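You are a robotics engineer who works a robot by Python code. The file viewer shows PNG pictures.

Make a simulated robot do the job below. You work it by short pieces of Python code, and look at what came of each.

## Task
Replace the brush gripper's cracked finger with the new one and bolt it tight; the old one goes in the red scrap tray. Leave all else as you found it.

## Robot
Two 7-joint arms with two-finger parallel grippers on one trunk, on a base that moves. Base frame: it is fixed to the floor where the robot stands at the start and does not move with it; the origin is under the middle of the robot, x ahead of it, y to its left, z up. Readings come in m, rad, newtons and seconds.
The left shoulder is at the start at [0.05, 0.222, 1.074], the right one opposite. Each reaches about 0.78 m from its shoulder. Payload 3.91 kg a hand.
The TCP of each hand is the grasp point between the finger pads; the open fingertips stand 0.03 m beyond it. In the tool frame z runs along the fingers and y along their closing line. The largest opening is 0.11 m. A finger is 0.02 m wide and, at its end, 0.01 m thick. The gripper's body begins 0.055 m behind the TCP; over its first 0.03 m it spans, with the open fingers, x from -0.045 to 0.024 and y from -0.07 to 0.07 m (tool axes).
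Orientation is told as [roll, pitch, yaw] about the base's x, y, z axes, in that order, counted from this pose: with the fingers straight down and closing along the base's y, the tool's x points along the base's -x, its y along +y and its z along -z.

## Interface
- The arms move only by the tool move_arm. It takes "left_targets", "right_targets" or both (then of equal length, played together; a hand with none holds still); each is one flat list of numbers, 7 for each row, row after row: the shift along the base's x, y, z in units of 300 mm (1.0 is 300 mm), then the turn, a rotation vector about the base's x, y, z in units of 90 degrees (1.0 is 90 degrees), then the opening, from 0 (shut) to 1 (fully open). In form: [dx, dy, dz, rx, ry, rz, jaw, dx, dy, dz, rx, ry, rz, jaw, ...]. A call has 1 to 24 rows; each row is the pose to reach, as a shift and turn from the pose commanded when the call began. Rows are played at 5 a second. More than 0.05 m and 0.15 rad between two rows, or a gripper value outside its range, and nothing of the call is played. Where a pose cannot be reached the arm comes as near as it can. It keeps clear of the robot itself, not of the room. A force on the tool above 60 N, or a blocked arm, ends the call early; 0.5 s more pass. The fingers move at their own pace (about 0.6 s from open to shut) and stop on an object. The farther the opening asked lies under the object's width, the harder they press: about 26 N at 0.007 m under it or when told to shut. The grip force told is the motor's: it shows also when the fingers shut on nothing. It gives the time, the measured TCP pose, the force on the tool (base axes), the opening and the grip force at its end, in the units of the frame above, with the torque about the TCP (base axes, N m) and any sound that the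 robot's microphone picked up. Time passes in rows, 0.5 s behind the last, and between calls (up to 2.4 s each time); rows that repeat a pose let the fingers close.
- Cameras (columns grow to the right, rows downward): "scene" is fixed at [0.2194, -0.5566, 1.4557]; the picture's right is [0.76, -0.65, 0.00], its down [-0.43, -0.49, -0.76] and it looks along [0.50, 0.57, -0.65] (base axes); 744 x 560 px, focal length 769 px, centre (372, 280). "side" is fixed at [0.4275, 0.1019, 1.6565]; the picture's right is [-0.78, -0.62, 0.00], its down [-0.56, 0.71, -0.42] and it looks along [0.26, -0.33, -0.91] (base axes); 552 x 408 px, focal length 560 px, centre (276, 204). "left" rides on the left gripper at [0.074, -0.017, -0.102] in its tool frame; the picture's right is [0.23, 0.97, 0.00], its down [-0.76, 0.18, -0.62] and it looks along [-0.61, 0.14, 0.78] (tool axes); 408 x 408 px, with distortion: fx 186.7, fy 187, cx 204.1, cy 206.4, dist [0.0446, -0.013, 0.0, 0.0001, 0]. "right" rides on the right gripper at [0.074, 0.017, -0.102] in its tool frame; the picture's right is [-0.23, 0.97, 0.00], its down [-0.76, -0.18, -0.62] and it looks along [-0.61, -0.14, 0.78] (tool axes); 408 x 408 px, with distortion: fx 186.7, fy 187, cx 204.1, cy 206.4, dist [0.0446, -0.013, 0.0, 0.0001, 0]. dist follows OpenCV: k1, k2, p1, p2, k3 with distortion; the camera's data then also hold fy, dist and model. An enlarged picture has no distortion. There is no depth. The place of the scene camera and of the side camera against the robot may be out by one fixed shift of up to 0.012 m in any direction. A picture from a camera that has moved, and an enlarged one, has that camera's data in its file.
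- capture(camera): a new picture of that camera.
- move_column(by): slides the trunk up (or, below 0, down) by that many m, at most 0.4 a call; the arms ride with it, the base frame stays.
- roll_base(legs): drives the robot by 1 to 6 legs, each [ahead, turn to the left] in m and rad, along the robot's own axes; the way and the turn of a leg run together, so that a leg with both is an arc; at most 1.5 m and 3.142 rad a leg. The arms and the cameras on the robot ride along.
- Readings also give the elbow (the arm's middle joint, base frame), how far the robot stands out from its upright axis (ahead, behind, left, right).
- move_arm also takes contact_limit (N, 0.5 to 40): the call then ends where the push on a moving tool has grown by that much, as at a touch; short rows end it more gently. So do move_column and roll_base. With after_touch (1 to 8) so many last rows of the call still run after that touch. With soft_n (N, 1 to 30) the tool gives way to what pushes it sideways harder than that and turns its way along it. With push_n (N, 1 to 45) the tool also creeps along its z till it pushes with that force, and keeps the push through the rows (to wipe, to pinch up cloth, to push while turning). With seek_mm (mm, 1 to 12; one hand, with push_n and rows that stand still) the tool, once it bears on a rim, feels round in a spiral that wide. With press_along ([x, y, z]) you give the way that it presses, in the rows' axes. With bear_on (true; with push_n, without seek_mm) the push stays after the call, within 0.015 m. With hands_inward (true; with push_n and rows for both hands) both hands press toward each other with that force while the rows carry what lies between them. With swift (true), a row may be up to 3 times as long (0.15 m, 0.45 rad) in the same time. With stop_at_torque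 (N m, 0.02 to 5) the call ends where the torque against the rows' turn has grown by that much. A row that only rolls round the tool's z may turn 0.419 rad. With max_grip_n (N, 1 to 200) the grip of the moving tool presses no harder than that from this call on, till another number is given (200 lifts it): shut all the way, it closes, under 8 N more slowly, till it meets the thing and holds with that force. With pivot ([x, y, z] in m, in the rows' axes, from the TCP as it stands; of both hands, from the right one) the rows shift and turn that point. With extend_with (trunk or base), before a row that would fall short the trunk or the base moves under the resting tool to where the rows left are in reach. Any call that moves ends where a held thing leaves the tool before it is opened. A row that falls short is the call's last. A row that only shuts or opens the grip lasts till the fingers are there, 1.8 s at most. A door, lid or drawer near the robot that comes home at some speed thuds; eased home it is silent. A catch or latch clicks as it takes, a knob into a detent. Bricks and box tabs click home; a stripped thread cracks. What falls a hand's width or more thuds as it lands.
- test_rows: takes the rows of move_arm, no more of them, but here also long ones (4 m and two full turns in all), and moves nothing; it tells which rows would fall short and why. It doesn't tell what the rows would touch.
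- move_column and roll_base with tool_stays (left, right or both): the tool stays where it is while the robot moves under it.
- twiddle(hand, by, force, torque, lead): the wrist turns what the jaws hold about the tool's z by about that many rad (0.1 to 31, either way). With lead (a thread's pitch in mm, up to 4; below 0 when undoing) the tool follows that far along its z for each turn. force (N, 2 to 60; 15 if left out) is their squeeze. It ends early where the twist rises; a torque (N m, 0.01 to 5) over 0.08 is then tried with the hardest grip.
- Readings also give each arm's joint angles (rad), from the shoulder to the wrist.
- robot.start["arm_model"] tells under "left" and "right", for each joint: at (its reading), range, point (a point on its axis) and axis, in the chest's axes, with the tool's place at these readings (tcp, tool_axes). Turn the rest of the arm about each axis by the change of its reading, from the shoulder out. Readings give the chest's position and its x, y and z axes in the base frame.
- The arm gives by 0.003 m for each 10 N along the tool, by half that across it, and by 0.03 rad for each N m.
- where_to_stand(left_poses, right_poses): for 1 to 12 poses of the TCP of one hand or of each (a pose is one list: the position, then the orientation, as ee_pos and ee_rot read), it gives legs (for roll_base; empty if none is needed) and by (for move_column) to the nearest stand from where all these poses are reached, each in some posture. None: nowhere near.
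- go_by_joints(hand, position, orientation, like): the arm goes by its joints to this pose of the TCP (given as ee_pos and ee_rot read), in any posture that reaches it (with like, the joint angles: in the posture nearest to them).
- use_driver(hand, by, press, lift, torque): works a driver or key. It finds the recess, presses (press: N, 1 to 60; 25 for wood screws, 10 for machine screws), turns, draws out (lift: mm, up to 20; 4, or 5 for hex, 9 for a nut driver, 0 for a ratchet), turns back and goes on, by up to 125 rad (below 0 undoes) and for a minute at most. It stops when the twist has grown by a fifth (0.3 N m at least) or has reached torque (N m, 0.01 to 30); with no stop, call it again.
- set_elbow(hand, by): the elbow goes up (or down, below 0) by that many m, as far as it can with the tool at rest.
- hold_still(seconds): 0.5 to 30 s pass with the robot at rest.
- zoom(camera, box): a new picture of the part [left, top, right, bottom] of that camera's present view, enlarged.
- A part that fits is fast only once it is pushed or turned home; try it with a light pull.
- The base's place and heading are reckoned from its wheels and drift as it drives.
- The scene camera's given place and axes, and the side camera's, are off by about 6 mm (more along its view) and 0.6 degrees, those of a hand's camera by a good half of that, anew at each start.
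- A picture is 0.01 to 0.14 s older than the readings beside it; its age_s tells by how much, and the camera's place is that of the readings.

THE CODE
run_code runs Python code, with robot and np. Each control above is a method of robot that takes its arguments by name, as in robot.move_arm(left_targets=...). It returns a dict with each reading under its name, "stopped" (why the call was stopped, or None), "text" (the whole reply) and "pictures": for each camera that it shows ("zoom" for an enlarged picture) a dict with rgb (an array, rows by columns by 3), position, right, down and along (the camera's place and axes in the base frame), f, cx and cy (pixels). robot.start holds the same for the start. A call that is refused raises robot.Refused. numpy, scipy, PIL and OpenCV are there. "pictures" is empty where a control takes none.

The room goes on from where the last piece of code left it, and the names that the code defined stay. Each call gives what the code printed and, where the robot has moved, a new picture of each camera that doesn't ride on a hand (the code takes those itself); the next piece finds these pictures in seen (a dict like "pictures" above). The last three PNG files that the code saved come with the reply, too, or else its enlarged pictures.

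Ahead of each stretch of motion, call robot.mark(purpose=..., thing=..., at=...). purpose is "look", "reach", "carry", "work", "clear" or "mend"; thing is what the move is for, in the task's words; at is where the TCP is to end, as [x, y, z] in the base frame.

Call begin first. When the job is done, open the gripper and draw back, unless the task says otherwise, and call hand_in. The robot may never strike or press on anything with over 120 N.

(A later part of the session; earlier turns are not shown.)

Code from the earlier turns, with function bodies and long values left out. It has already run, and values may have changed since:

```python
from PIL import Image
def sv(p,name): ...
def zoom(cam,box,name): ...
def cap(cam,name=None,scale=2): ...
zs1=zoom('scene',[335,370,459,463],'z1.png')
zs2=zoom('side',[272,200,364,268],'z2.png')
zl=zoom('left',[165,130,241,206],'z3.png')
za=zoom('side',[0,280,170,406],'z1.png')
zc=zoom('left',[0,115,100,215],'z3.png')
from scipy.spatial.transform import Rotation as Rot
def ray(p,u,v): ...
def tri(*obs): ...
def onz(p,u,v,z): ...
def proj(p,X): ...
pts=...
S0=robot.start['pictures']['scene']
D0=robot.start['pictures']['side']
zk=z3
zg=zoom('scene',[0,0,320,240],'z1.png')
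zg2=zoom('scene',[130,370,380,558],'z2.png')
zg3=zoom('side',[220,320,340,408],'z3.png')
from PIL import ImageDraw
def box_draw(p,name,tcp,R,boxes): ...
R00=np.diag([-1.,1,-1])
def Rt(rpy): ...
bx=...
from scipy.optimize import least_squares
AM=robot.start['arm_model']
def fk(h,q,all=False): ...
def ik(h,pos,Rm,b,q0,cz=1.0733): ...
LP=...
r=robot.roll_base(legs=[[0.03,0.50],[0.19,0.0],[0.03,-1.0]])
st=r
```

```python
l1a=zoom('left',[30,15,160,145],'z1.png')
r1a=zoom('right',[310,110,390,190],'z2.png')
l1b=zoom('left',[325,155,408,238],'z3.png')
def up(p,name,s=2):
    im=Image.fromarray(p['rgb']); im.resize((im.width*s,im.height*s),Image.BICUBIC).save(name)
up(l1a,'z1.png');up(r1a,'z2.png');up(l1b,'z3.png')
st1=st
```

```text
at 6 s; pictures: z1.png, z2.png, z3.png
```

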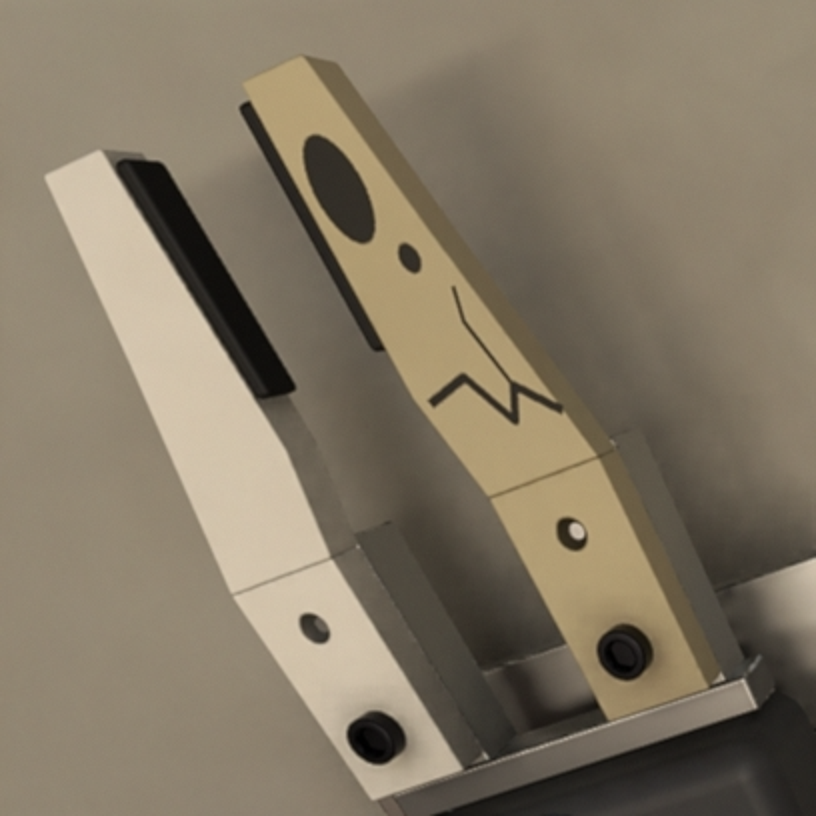

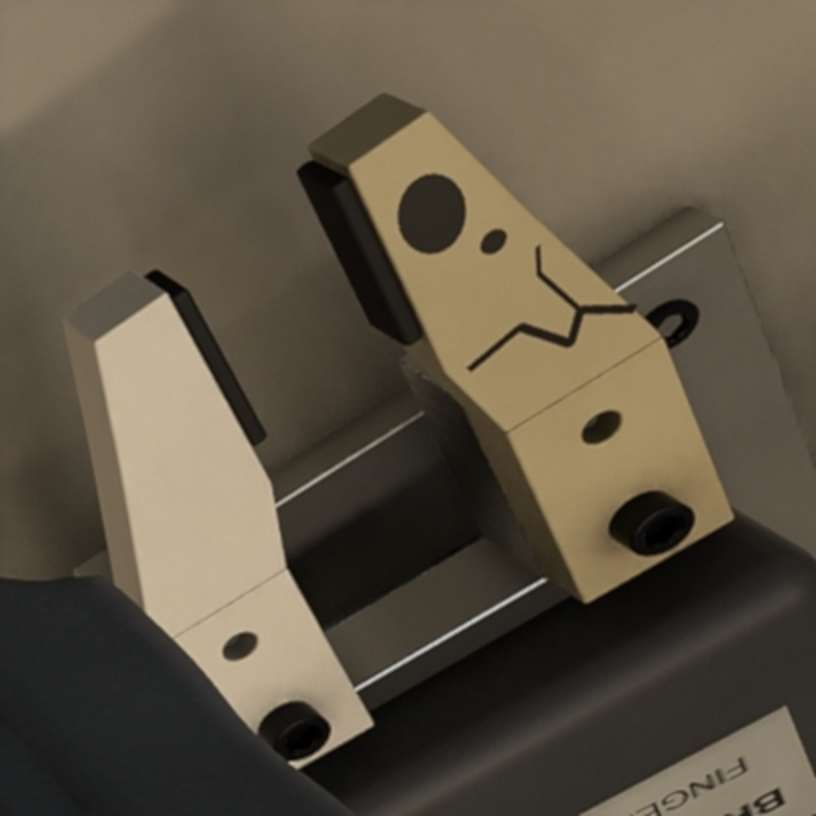

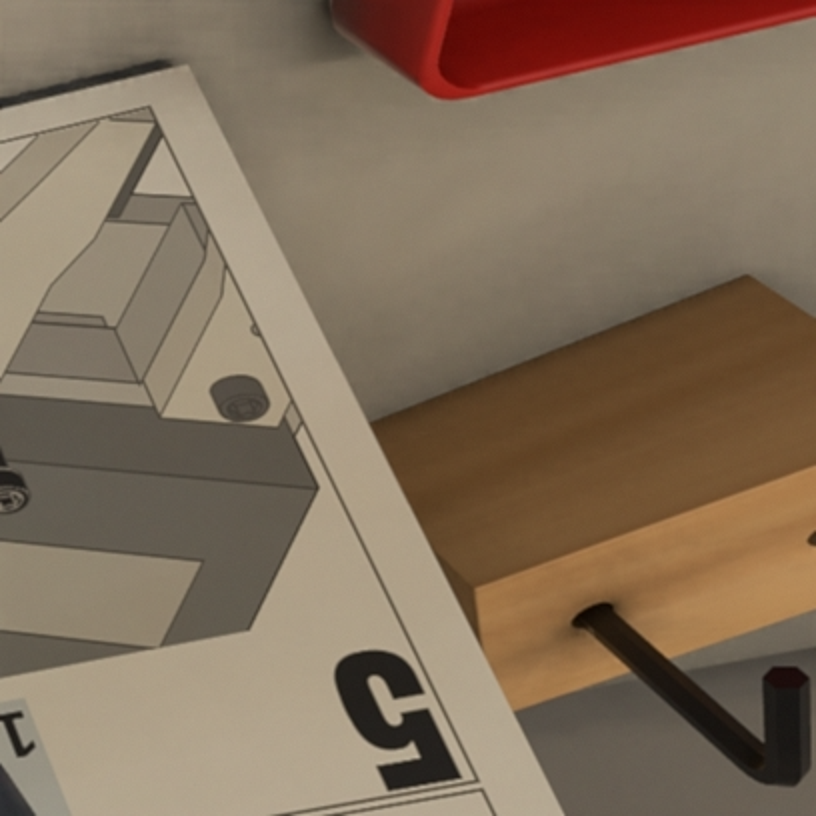

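```python
s1g=zoom('scene',[260,100,520,296],'z1.png')
box_draw(s1g,'z1.png',np.array(st['left_ee_pos']),Rt(st['left_ee_rot']),[((-0.024,0.024,-0.05,0.05,-0.1,-0.055),'lime')]+bx[1:])
d1n=zoom('side',[180,340,272,408],'z2.png')
d1g=zoom('side',[200,140,320,229],'z3.png')
box_draw(d1g,'z3.png',np.array(st['left_ee_pos']),Rt(st['left_ee_rot']),[((-0.024,0.024,-0.05,0.05,-0.1,-0.055),'lime')]+bx[1:])
```

```text
at 6 s; pictures: z1.png, z2.png, z3.png
```

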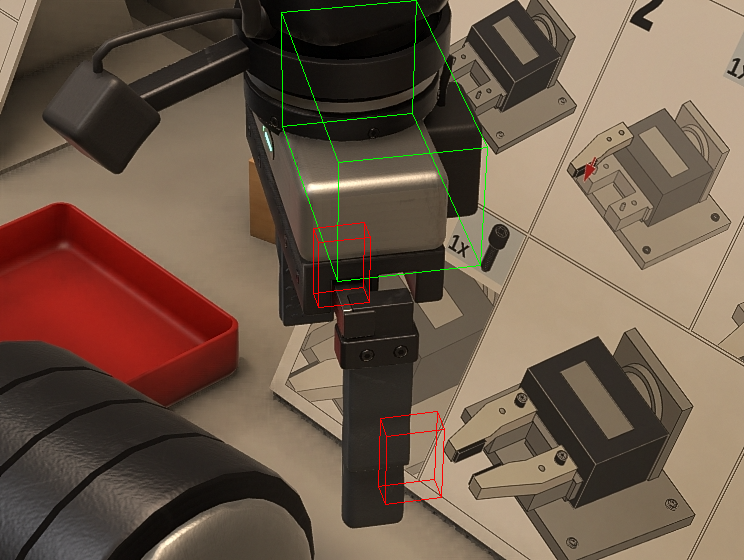

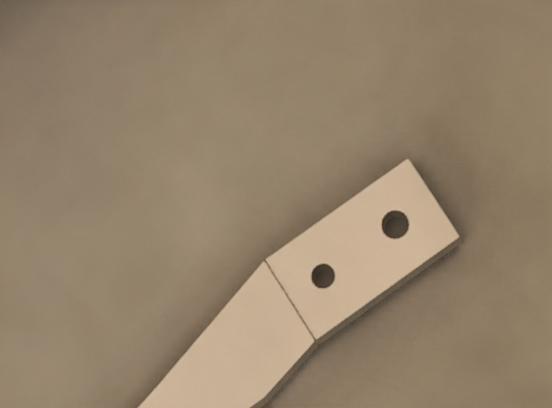

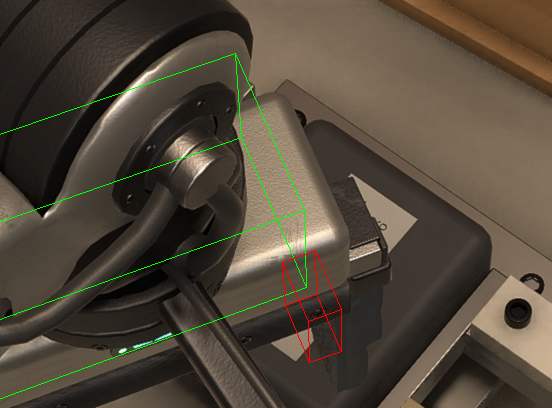

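```python
lf1=zoom('left',[40,135,150,245],'z1.png');up(lf1,'z1.png')
lf2=zoom('left',[250,175,360,285],'z2.png');up(lf2,'z2.png')
sm=zoom('scene',[320,197,444,290],'z3.png')
```

```text
at 6 s; pictures: z1.png, z2.png, z3.png
```

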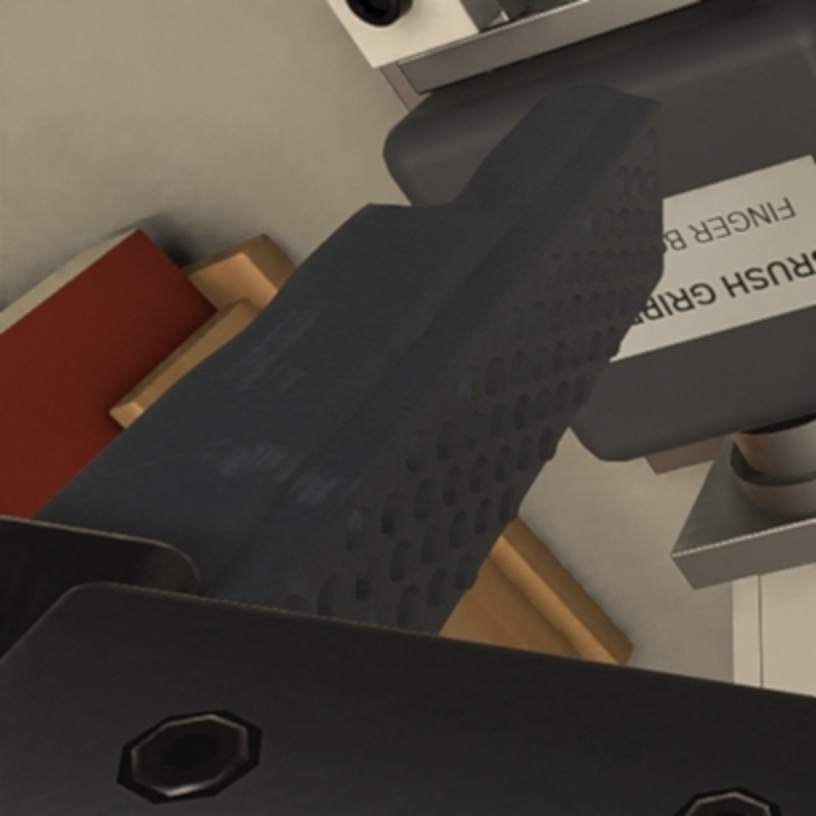

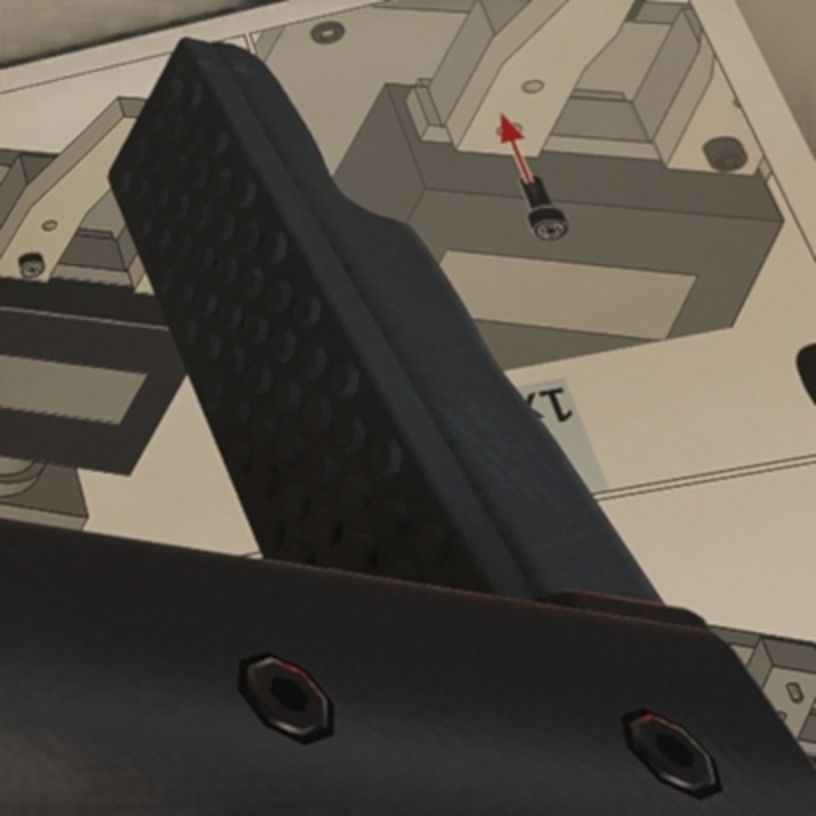

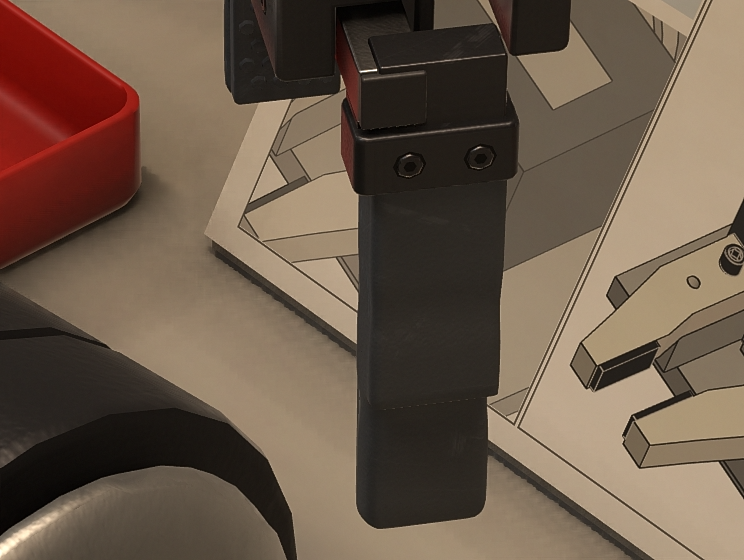

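```python
OBS=[]  # (cam, pic, pre, name or fixed xyz, u, v, sigma_m)
def add(cam,p,d,s=1,pre=False,sig=0.0003):
    for k,(u,v) in d.items(): OBS.append((cam,p,pre,k,u/s,v/s,sig))
def toolpt(st,h,x): return tuple(np.array(st[h+'_ee_pos'])+Rt(st[h+'_ee_rot'])@np.array(x))
add('scene',zs1,{k:o[0][1:] for k,o in pts.items()})
add('side',zs2,{k:o[1][1:] for k,o in pts.items()})
add('left',zc,{k:o[2][1:] for k,o in pts.items() if k!='c_out_back'},pre=True,sig=0.0005)
add('scene',zs1,dict(dot=(162,353),tip_out=(42,446),k2_in=(495,405),k2_out=(588,491)))
add('side',zs2,dict(dot=(323.5,355),k2_in=(313,154),k2_out=(364,92),tip2_out=(523,267),tip2_in=(497,301)))
add('left',zc,dict(dot=(133,140),tip_out=(107,61)),pre=True,sig=0.0005)
add('left',l1a,dict(bolt=(623,655),pin=(572,533),bolt2=(372,742),pin2=(315,628),k_out=(599,456),k_in=(490,497),tip_in=(243,85),tip_out=(303,55),c_out_back=(710,686),c_in_back=(611,721),dot=(409.5,258),k2_in=(335,558),k2_out=(233,595),tip2_in=(101,150),tip2_out=(45,177)),2)
add('right',r1a,dict(bolt=(664,528),pin=(601.5,427),bolt2=(302,737),pin2=(240,646),k_out=(664,338),k_in=(508,433),tip_in=(349,167),tip_out=(428,111),c_out_back=(735,518),c_in_back=(587,604),dot=(493.5,241),k2_in=(288,568),tip2_in=(167,292),tip2_out=(96,343)),2)
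add('left',l1b,dict(man=(188,66),keyhole=(593,615),keyend=(786,678),blk_b=(748,274),blk_t=(475,586)),2,sig=0.0005)
add('scene',zk,dict(keyhole=(455,309),keyend=(386,205),blk_b=(225,436)),sig=0.0005)
add('scene',sm,dict(man=(205,233)),sig=0.0005)
add('side',za,dict(man=(256,152),blk_t=(40,90)),sig=0.0007)
add('side',d1n,dict(npin=(322.5,276),nbolt=(395,224.5),nk_out=(265,260),nk_in=(315,341),nb_out=(409,158),nb_in=(460,237)))
add('left',zl,dict(npin=(157,188),nbolt=(100,158.5),nk_out=(167,227),nk_in=(200,175),nb_out=(54,170),nb_in=(84,113)),pre=True,sig=0.0005)
w=0.05515
T=lambda x:toolpt(st1,'left',x)
add('left',lf1,{T((0.01,-w,0.03)):(661,101),T((-0.01,-w,0.03)):(663,272)},2,sig=0.0007)
add('left',lf2,{T((0.01,w,0.03)):(181,37),T((-0.01,w,0.03)):(108,176)},2,sig=0.0007)
add('scene',sm,{T((0.01,w,0.03)):(232,105),T((-0.01,w,0.03)):(341,93),T((0,-0.065,0.03)):(424,524)},sig=0.001)
CAMS=['scene','side','left','right']
def corr(cam,p,c,pre=False,odo=None):
    q=dict(p);A=np.array([p['right'],p['down'],p['along']]).T
    U,_,V=np.linalg.svd(A);A=U@V
    pos=np.array(p['position'])+A@c[:3];A=A@Rot.from_rotvec(c[3:]).as_matrix()
    if pre:
        Rz=Rot.from_euler('z',odo[2]).as_matrix();pos=Rz@pos+[odo[0],odo[1],0];A=Rz@A
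    q['position']=pos;q['right'],q['down'],q['along']=A.T
    return q
def BA(verbose=True):
    global CAL,PT,ODO
    names=sorted({o[3] for o in OBS if isinstance(o[3],str)})
    names=[n for n in names if sum(o[3]==n for o in OBS)>1]
    X0=[tri(*[(o[1],o[4],o[5]) for o in OBS if o[3]==n])[0] for n in names]
    ob=[o for o in OBS if (not isinstance(o[3],str)) or o[3] in names]
    def f(x):
        res=[];cache={}
        for cam,p,pre,k,u,v,sig in ob:
            i=CAMS.index(cam)
            if id(p) not in cache: cache[id(p)]=corr(cam,p,x[6*i:6*i+6],pre,x[24:27])
            q=cache[id(p)]
            X=x[27+3*names.index(k):][:3] if isinstance(k,str) else np.array(k)
            res+=list((proj(q,X)-[u,v])/p['f']*((X-q['position'])@q['along'])/sig)
        pr=np.r_[[0.01]*3,[0.015]*3,[0.01]*3,[0.015]*3,[0.003]*3,[0.005]*3,[0.003]*3,[0.005]*3,0.006,0.006,0.015]
        return np.r_[res,x[:27]/pr]
    s=least_squares(f,np.r_[np.zeros(27),np.ravel(X0)],x_scale=0.001)
    CAL={c:s.x[6*i:6*i+6] for i,c in enumerate(CAMS)};ODO=s.x[24:27]
    PT={n:s.x[27+3*i:30+3*i] for i,n in enumerate(names)}
    if verbose:
        print(CAL,ODO,'rms',np.sqrt(np.mean(s.fun**2)))
        for n in names: print(n,PT[n])
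        for j,o in enumerate(ob):
            e=s.fun[2*j:2*j+2]
            if np.linalg.norm(e)>2: print('  res',o[0],o[3],e*o[6])
BA()
def C(cam,p): return corr(cam,p,CAL[cam])
print('manual top right',tri((C('scene',S0),719,167),(C('side',D0),160,6)))
print('manual bottom right',tri((C('scene',S0),585,401),(C('side',D0),245,148)))
```

```text
{'scene': array([ 0.0126, -0.011 ,  0.0155, -0.0028,  0.002 , -0.0062]), 'side': array([-0.0018, -0.026 ,  0.0058, -0.0176, -0.0064,  0.0143]), 'left': array([ 0.0027,  0.0006,  0.001 , -0.009 ,  0.0013, -0.0052]), 'right': array([ 0.0017, -0.0012,  0.    , -0.0009, -0.0025,  0.0046])} [ 0.0067 -0.0021  0.0013] rms 1.0435561483531923
blk_b [0.9009 0.2694 0.7549]
blk_t [0.8953 0.1747 0.8255]
bolt [ 0.6248 -0.1696  0.8347]
bolt2 [ 0.6251 -0.229   0.8349]
c_in_back [ 0.6366 -0.1815  0.8292]
c_out_back [ 0.6366 -0.158   0.8289]
dot [ 0.558  -0.1736  0.8294]
k2_in [ 0.5938 -0.2174  0.8286]
k2_out [ 0.5934 -0.2405  0.829 ]
k_in [ 0.5933 -0.1816  0.8291]
k_out [ 0.5933 -0.1583  0.8288]
keyend [0.9035 0.2065 0.8548]
keyhole [0.9357 0.2155 0.8073]
man [0.8091 0.1411 0.7673]
nb_in [0.5377 0.0288 0.7675]
nb_out [0.5602 0.0217 0.7685]
nbolt [0.5528 0.0366 0.7672]
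nk_in [0.5509 0.0712 0.7672]
nk_out [0.5735 0.064  0.7676]
npin [0.5595 0.0578 0.7666]
pin [ 0.6031 -0.1699  0.829 ]
pin2 [ 0.6033 -0.2292  0.8291]
tip2_in [ 0.5314 -0.2139  0.8286]
tip2_out [ 0.5315 -0.2255  0.8288]
tip_in [ 0.5314 -0.186   0.8285]
tip_out [ 0.5311 -0.1745  0.8283]
  res side c_out_back [0.0002 0.0007]
  res side c_in_back [-0.0006  0.0005]
  res left c_out_back [-0.0002  0.0007]
  res left man [-0.0003  0.0012]
  res left blk_t [ 0.0012 -0.0026]
  res side man [0.0013 0.003 ]
  res side blk_t [-0.0012 -0.0058]
manual top right (array([ 0.9481, -0.277 ,  1.0313]), array([0.0007, 0.0007]))
manual bottom right (array([ 0.8077, -0.2742,  0.7707]), array([0.0011, 0.0011]))
at 6 s; pictures: none, as the robot has not moved
```

```python
OBS[:]=[o for o in OBS if not(o[0]=='side' and o[3]=='blk_t')]
add('scene',S0,dict(man_tr=(719.5,167)),sig=0.001);add('side',D0,dict(man_tr=(160,6)),sig=0.001)
BA()
print('manual bottom right',tri((C('scene',S0),585,401),(C('side',D0),245,148)))
print('top left',onz(C('scene',S0),436,40,PT['man_tr'][2]))
```

```text
{'scene': array([ 0.0136, -0.0104,  0.0103, -0.0028,  0.0004, -0.005 ]), 'side': array([-0.0025, -0.0073,  0.0003,  0.002 , -0.0062,  0.0025]), 'left': array([ 0.0027,  0.0015,  0.0012, -0.0044,  0.0012, -0.0018]), 'right': array([-0.0003, -0.001 , -0.0009,  0.0002, -0.0027,  0.002 ])} [ 0.0057 -0.0039  0.0059] rms 0.438422222864461
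blk_b [0.8952 0.2636 0.7609]
bolt [ 0.6244 -0.1696  0.8329]
bolt2 [ 0.6248 -0.2295  0.833 ]
c_in_back [ 0.6362 -0.1815  0.8273]
c_out_back [ 0.6363 -0.1579  0.827 ]
dot [ 0.5571 -0.1738  0.8277]
k2_in [ 0.5932 -0.2178  0.8268]
k2_out [ 0.5929 -0.2411  0.8272]
k_in [ 0.5927 -0.1818  0.8273]
k_out [ 0.5926 -0.1583  0.8269]
keyend [0.8976 0.2007 0.8598]
keyhole [0.9306 0.211  0.8117]
man [0.8085 0.1424 0.7661]
man_tr [ 0.9568 -0.2757  1.0264]
nb_in [0.5336 0.0293 0.7719]
nb_out [0.5562 0.0224 0.7719]
nbolt [0.5486 0.0371 0.7712]
nk_in [0.5462 0.0714 0.7722]
nk_out [0.5688 0.0645 0.7717]
npin [0.555  0.0582 0.771 ]
pin [ 0.6025 -0.17    0.8271]
pin2 [ 0.6029 -0.2297  0.8273]
tip2_in [ 0.5304 -0.2144  0.8269]
tip2_out [ 0.5306 -0.2261  0.8272]
tip_in [ 0.5303 -0.1863  0.8269]
tip_out [ 0.5301 -0.1747  0.8266]
manual bottom right (array([ 0.8105, -0.2748,  0.7673]), array([0.0001, 0.0001]))
top left [0.9527 0.1396 1.0264]
at 6 s; pictures: none, as the robot has not moved
```

```python
from scipy.interpolate import PchipInterpolator
def pose(h): return np.array(st[h+'_ee_pos']),np.array(st[h+'_ee_rot'])
JAW={'left':1.0,'right':1.0}
def rows_for(h,wps,step=0.035,astep=0.11,nmin=3,hold=0):
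    # wps: (pos, rpy, jaw)
    p0,e0=pose(h);R0_=Rot.from_euler('xyz',e0)
    W=np.array([np.r_[p0,e0,JAW[h]]]+[np.r_[p,e,j] for p,e,j in wps])
    d=np.maximum(np.maximum(np.linalg.norm(np.diff(W[:,:3],axis=0),axis=1)/step,np.linalg.norm(np.diff(W[:,3:6],axis=0),axis=1)/astep),0.2)
    s=np.r_[0,np.cumsum(d)];f=PchipInterpolator(s,W)
    n=min(24-hold,max(nmin,int(np.ceil(s[-1]))+2))
    v=np.ones(n)
    if n>=5: v[0]=v[-1]=0.35;v[1]=v[-2]=0.75
    t=np.cumsum(v)/v.sum()*s[-1];out=[]
    for x in list(f(np.minimum(t,s[-1])))+[W[-1]]*hold:
        rv=(Rot.from_euler('xyz',x[3:6])*R0_.inv()).as_rotvec()
        out+=list((x[:3]-p0)/0.3)+list(rv/(np.pi/2))+[float(np.clip(x[6],0,1))]
    return [float(a) for a in out]
def show(h):
    print('t',st['time_s'],'stopped',st['stopped'],'pos',st[h+'_ee_pos'],'rot',st[h+'_ee_rot'],'F',st[h+'_wrist_force'],'T',st[h+'_ft_torque'],'w',st[h+'_grip_width'],'gf',st[h+'_grip_force'],'q',st[h+'_joint angles'])
    for l in st['text'].split('\n'):
        if not l.startswith(('left_','right_','time_s','trunk','robot x','stands','chest')): print('  |',l)
def go(h,wps,step=0.035,astep=0.11,nmin=3,hold=0,**kw):
    global st
    st=robot.move_arm(**{h+'_targets':rows_for(h,wps,step,astep,nmin,hold)},**kw);JAW[h]=wps[-1][2];show(h)
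def rel(h,rows,**kw):
    # rows: (shift m, rotvec rad, jaw) from the commanded pose
    global st
    out=[]
    for d,rv,j in rows: out+=list(np.array(d)/0.3)+list(np.array(rv)/(np.pi/2))+[j]
    st=robot.move_arm(**{h+'_targets':[float(a) for a in out]},**kw);JAW[h]=rows[-1][2];show(h)
def test(h,wps): print(robot.test_rows(**{h+'_targets':rows_for(h,wps)})['text'])
wps=[([0.74,0.12,0.97],[0,0,0.0],0.55),([0.82,0.205,0.945],[0,0,0.25],0.3),([0.915,0.211,0.915],[0,0,0.30],0.27)]
t=robot.test_rows(left_targets=rows_for('left',wps+[([0.931,0.211,0.857],[0,0,0.3],0.27)]))
print(t['text'],t.keys())
```

```text
every row is in reach dict_keys(['stopped', 'text', 'every row is in reach', 'pictures'])
at 6 s; pictures: scene, side
```

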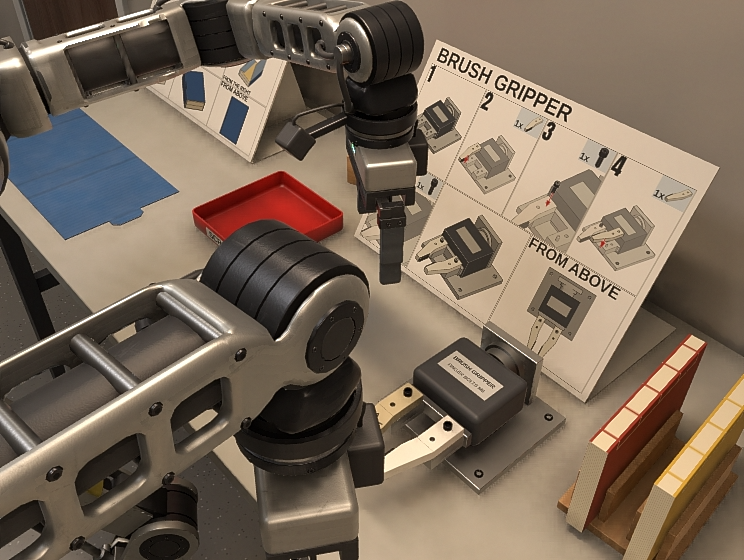

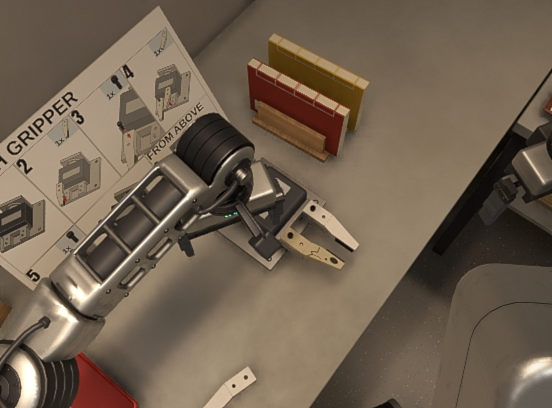

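```python
robot.mark(purpose='reach',thing='hex key',at=[0.931,0.211,0.857])
go('left',[([0.73,0.11,0.97],[0,0,0.0],0.55),([0.80,0.195,0.94],[0,0,0.22],0.33),([0.875,0.211,0.915],[0,0,0.30],0.27)])
L2=cap('left','l.png');st2=st
print(proj(C('left',L2),PT['keyhole']),proj(C('left',L2),PT['keyend']))
```

```text
t 9.0 stopped None pos [0.8724, 0.2101, 0.9155] rot [-0.004, 0.002, 0.304] F [-0.2, 0.5, 0.5] T [-0.02, 0.0, -0.03] w 0.0293 gf 0.0 q [1.599, 1.025, -1.508, 1.265, -1.58, 1.656, -2.079]
  | left joints allow a turn about the tool's z of: [0.873, -5.061]
[179.8057 182.4402] [180.0925 178.5922]
at 9 s; pictures: scene, side, l.png
```

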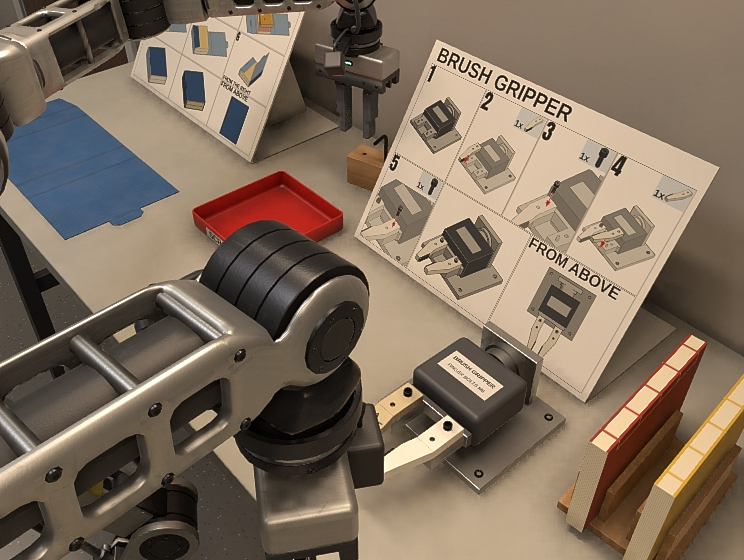

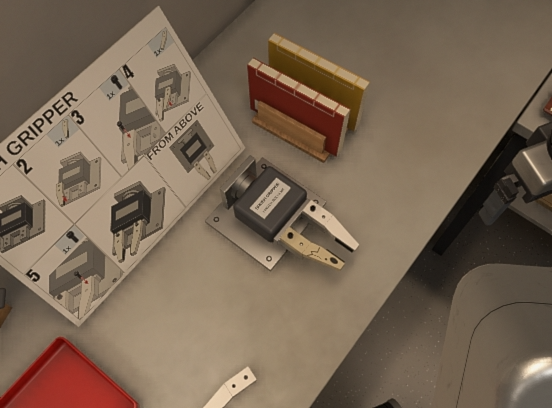

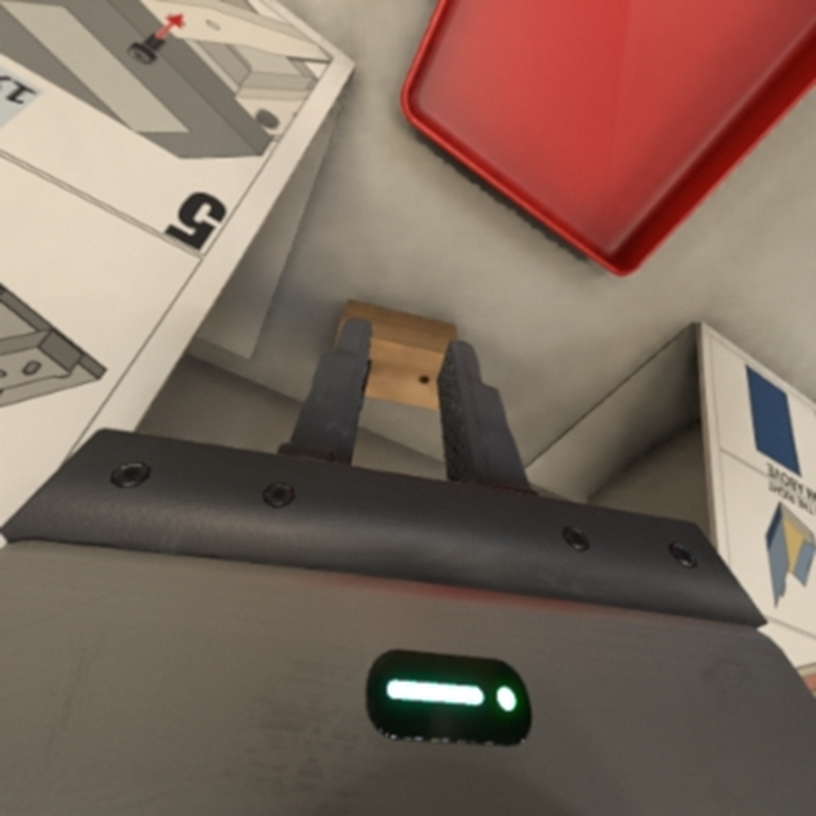

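```python
l2a=zoom('left',[160,140,240,220],'z1.png');up(l2a,'z1.png')
s2a=zoom('scene',[310,100,434,193],'z2.png')
l2b=zoom('left',[140,0,220,80],'z3.png')
```

```text
at 9 s; pictures: z1.png, z2.png, z3.png
```

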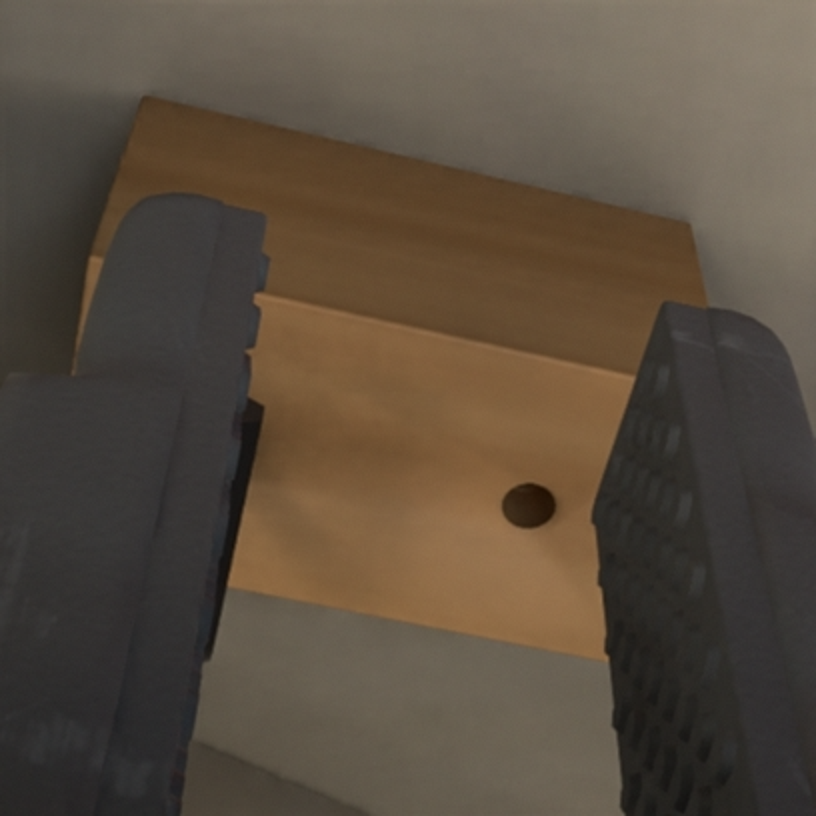

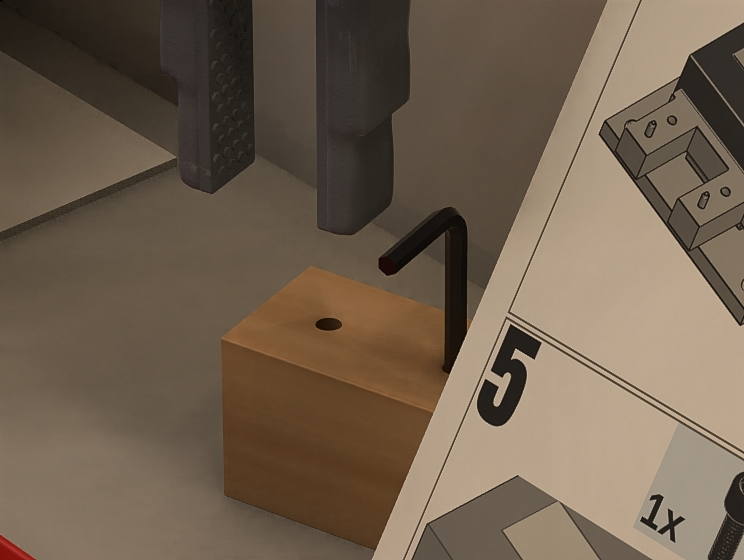

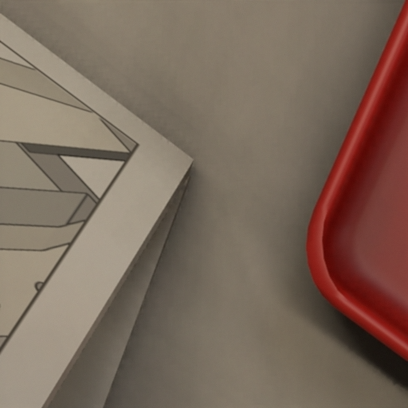

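```python
w=0.0293/2;T=lambda x:toolpt(st2,'left',x)
add('left',l2a,dict(blk_b=(690,224),blk_b2=(143,95),blk_t=(89,256),hole2=(528.5,505.5)),2,sig=0.0005)
add('side',za,dict(blk_b2=(40,90)),sig=0.0007)
add('scene',zk,dict(hole2=(328.5,264)),sig=0.0005)
add('left',l2b,dict(man=(194,160)),sig=0.0005)
add('left',l2a,{T((0.01,-w,0.03)):(266,213),T((0.01,w,0.03)):(664,300),T((-0.01,w,0.03)):(592,519)},2,sig=0.0005)
add('scene',s2a,{T((0.01,w,0.03)):(212,194),T((-0.01,w,0.03)):(255,160),T((0.01,-w,0.03)):(318,228)},sig=0.0005)
BA()
```

```text
{'scene': array([ 0.0169, -0.0105,  0.0093, -0.0032, -0.0032, -0.0044]), 'side': array([ 0.0014, -0.007 ,  0.0013,  0.0027, -0.0099,  0.0004]), 'left': array([ 0.0013,  0.0014,  0.001 , -0.0038,  0.004 , -0.0035]), 'right': array([-0.0008, -0.0001, -0.0004,  0.0004, -0.0022,  0.0004])} [ 0.0052 -0.0045  0.0057] rms 0.5465742562643473
blk_b [0.8943 0.2645 0.7604]
blk_b2 [0.9137 0.1882 0.7682]
blk_t [0.9171 0.1886 0.8094]
bolt [ 0.6241 -0.1704  0.8331]
bolt2 [ 0.6247 -0.2302  0.8331]
c_in_back [ 0.636  -0.1823  0.8275]
c_out_back [ 0.6359 -0.1586  0.8272]
dot [ 0.5569 -0.1747  0.828 ]
hole2 [0.9205 0.2518 0.8097]
k2_in [ 0.5931 -0.2186  0.827 ]
k2_out [ 0.5928 -0.2419  0.8273]
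k_in [ 0.5924 -0.1826  0.8275]
k_out [ 0.5923 -0.1591  0.8272]
keyend [0.8975 0.2018 0.8591]
keyhole [0.9302 0.2119 0.8111]
man [0.8074 0.1424 0.7661]
man_tr [ 0.957  -0.2762  1.0259]
nb_in [0.5328 0.028  0.7723]
nb_out [0.5555 0.0211 0.7723]
nbolt [0.5478 0.0359 0.7717]
nk_in [0.5452 0.0701 0.7727]
nk_out [0.5679 0.0632 0.7722]
npin [0.5541 0.057  0.7714]
pin [ 0.6022 -0.1708  0.8274]
pin2 [ 0.6028 -0.2305  0.8274]
tip2_in [ 0.5303 -0.2153  0.8272]
tip2_out [ 0.5305 -0.227   0.8274]
tip_in [ 0.5302 -0.1872  0.8272]
tip_out [ 0.5299 -0.1756  0.8269]
  res left (np.float64(0.6214299669378768), np.float64(-0.12393231849739211), np.float64(0.9616451799648901)) [ 0.0014 -0.0004]
  res left (np.float64(0.6387863418532388), np.float64(-0.13386991628546588), np.float64(0.9616651799615568)) [0.0013 0.0006]
  res left (np.float64(0.8584518279861016), np.float64(0.2209522599563105), np.float64(0.8854617002593128)) [-0.0011 -0.0001]
  res left (np.float64(0.8775347251956327), np.float64(0.2269390315481292), np.float64(0.8854217002859796)) [-0.0011 -0.0006]
at 9 s; pictures: none, as the robot has not moved
```

```python
go('left',[([0.918,0.2115,0.908],[0,0,0.30],0.27),([0.9305,0.212,0.885],[0,0,0.30],0.27),([0.9305,0.212,0.857],[0,0,0.30],0.27)],step=0.02)
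l3a=zoom('left',[140,100,280,240],'z1.png');up(l3a,'z1.png');st3=st
s3a=zoom('scene',[320,100,444,193],'z2.png')
print(2*proj(C('left',l3a),PT['keyhole']),2*proj(C('left',l3a),PT['keyend']))
```

```text
t 10.9 stopped None pos [0.9312, 0.2124, 0.8552] rot [0.005, -0.003, 0.295] F [-0.3, -0.4, -0.2] T [0.02, -0.01, 0.0] w 0.0293 gf 0.0 q [1.494, 0.817, -1.52, 0.813, -1.609, 1.531, -2.334]
  | left joints allow a turn about the tool's z of: [0.524, -5.236]
[363.9965 383.7088] [444.2515 297.0672]
at 11 s; pictures: scene, side, z1.png, z2.png
```

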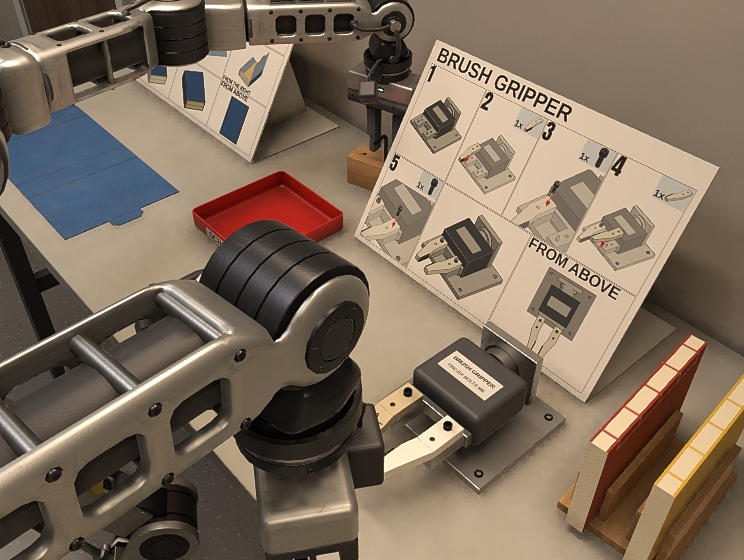

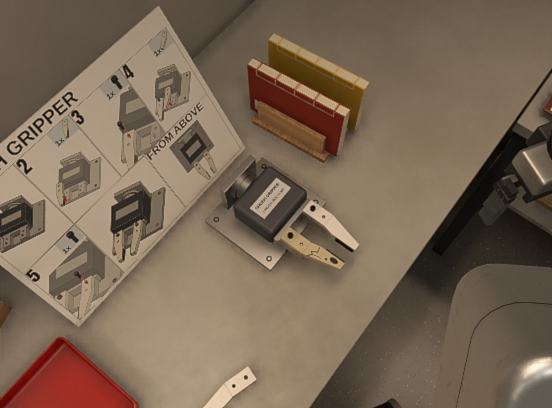

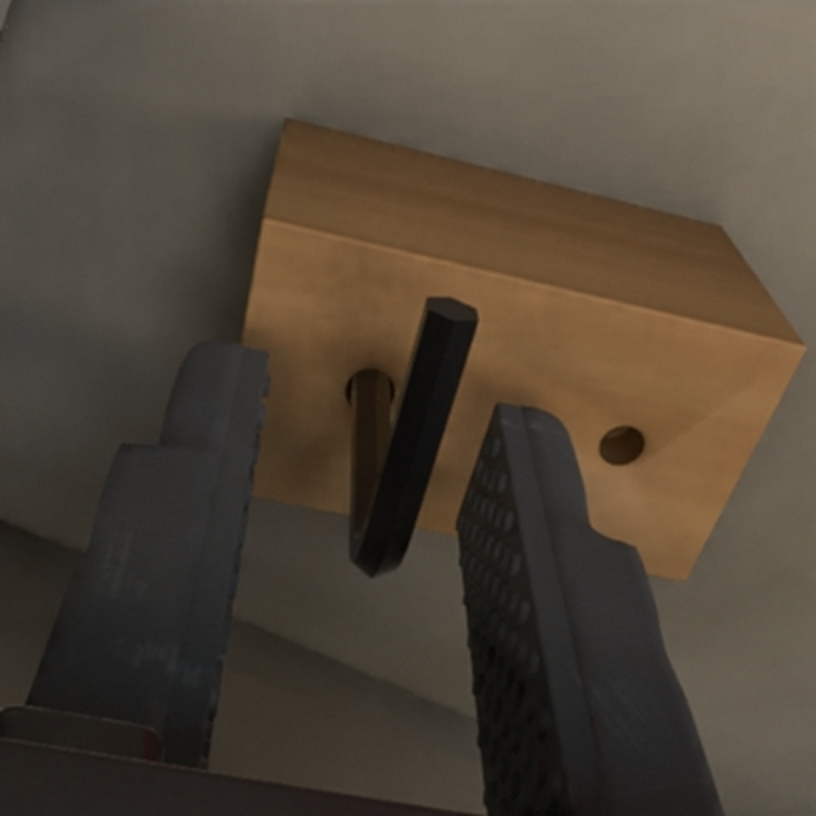

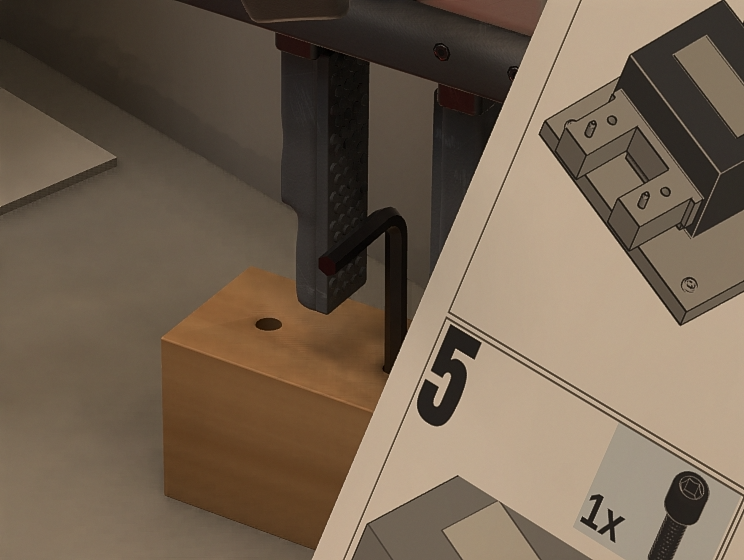

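```python
add('left',l3a,dict(blk_b=(721,226),blk_b2=(287,118),blk_t=(263,218),hole2=(621.5,445),keyhole=(370,391),keyend=(452,310),blk_t1=(805,347),blk_t2=(686,579)),2,sig=0.0003)
add('scene',zk,dict(blk_t1=(221,279),blk_t2=(311,206)),sig=0.0005)
T=lambda x:toolpt(st3,'left',x)
add('scene',s3a,{T((0.01,w,0.03)):(328,315),T((-0.01,w,0.03)):(367,280)},sig=0.0005)
BA()
def intool(st,h,X): return Rt(st[h+'_ee_rot']).T@(np.array(X)-st[h+'_ee_pos'])
print(intool(st,'left',PT['keyhole']),intool(st,'left',PT['keyend']))
c=C('left',l3a);ztip=st['left_ee_pos'][2]-0.03
for uv in [(269,351),(499,403),(457,528)]: print(intool(st,'left',onz(c,uv[0]/2,uv[1]/2,ztip)))
print('bend',intool(st,'left',onz(c,378/2,560/2,PT['keyend'][2])))
```

```text
{'scene': array([ 0.0191, -0.012 ,  0.0072, -0.0053, -0.0057, -0.001 ]), 'side': array([ 0.0007, -0.0052,  0.0014,  0.0044, -0.0088,  0.0001]), 'left': array([ 0.0011,  0.0017,  0.0014, -0.0007,  0.0044, -0.003 ]), 'right': array([-0.001 ,  0.    , -0.0006,  0.0021, -0.0035,  0.0004])} [ 0.0052 -0.0044  0.0056] rms 0.5780887608792434
blk_b [0.8935 0.2643 0.7603]
blk_b2 [0.9158 0.1885 0.7626]
blk_t [0.9168 0.1885 0.809 ]
blk_t1 [0.8938 0.2644 0.8094]
blk_t2 [0.9347 0.2767 0.8099]
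bolt [ 0.6238 -0.1704  0.8323]
bolt2 [ 0.6245 -0.2304  0.8323]
c_in_back [ 0.6357 -0.1824  0.8267]
c_out_back [ 0.6357 -0.1587  0.8265]
dot [ 0.5565 -0.1747  0.8274]
hole2 [0.92   0.2516 0.8093]
k2_in [ 0.5928 -0.2188  0.8262]
k2_out [ 0.5925 -0.2422  0.8265]
k_in [ 0.5921 -0.1827  0.8269]
k_out [ 0.592  -0.1592  0.8266]
keyend [0.8991 0.2036 0.857 ]
keyhole [0.9318 0.2137 0.8087]
man [0.8069 0.1424 0.7657]
man_tr [ 0.9583 -0.277   1.0242]
nb_in [0.5325 0.0279 0.7716]
nb_out [0.5551 0.0211 0.7714]
nbolt [0.5475 0.0358 0.7708]
nk_in [0.5449 0.0701 0.772 ]
nk_out [0.5675 0.0632 0.7713]
npin [0.5538 0.0569 0.7706]
pin [ 0.6019 -0.1709  0.8267]
pin2 [ 0.6025 -0.2307  0.8266]
tip2_in [ 0.5299 -0.2154  0.8267]
tip2_out [ 0.5301 -0.2271  0.8269]
tip_in [ 0.5298 -0.1873  0.8267]
tip_out [ 0.5295 -0.1757  0.8264]
  res left (np.float64(0.6214299669378768), np.float64(-0.12393231849739211), np.float64(0.9616451799648901)) [ 0.0014 -0.0004]
  res left (np.float64(0.6387863418532388), np.float64(-0.13386991628546588), np.float64(0.9616651799615568)) [0.0013 0.0007]
  res left (np.float64(0.8775347251956327), np.float64(0.2269390315481292), np.float64(0.8854217002859796)) [-0.001  -0.0004]
  res scene (np.float64(0.8672226193956334), np.float64(0.19299605344793946), np.float64(0.8855788997123805)) [-0.0008 -0.0007]
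  res scene (np.float64(0.9365509827398153), np.float64(0.2294939836427362), np.float64(0.8253037593175987)) [0.0007 0.0008]
[-0.0008  0.0008  0.0465] [ 0.0332  0.0009 -0.0019]
[ 0.0099 -0.015   0.0299]
[0.0096 0.0162 0.0301]
[-0.011   0.0163  0.0301]
bend [ 0.003   0.001  -0.0018]
at 11 s; pictures: none, as the robot has not moved
```

```python
Z=[0,0,0]
rel('left',[(Z,Z,0.0)])
st_keygrasp=st
l4a=zoom('left',[140,100,280,240],'z1.png');up(l4a,'z1.png')
if 0.001<st['left_grip_width']<0.008:
    robot.mark(purpose='carry',thing='hex key',at=[0.624,-0.17,0.925])
    rel('left',[([0,0,z],Z,0.0) for z in (0.004,0.012,0.022,0.033,0.044,0.052,0.056)])
    st5=st
    l5a=zoom('left',[140,100,280,240],'z2.png');up(l5a,'z2.png')
    s5a=zoom('scene',[320,90,444,183],'z3.png')
```

```text
t 11.5 stopped None pos [0.9312, 0.2122, 0.8552] rot [0.005, -0.003, 0.295] F [0.1, 0.3, 0.6] T [0.0, -0.01, 0.01] w 0.0048 gf 26.1 q [1.494, 0.817, -1.52, 0.813, -1.609, 1.531, -2.334]
  | left joints allow a turn about the tool's z of: [0.524, -5.236]
t 13.2 stopped None pos [0.9314, 0.2113, 0.9124] rot [0.005, -0.003, 0.295] F [-0.4, -0.6, 0.0] T [-0.03, 0.02, 0.0] w 0.0047 gf 26.1 q [1.6, 0.813, -1.508, 0.808, -1.62, 1.646, -2.334]
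  | left joints allow a turn about the tool's z of: [0.524, -5.236]
at 13 s; pictures: scene, side, z1.png, z2.png, z3.png
```

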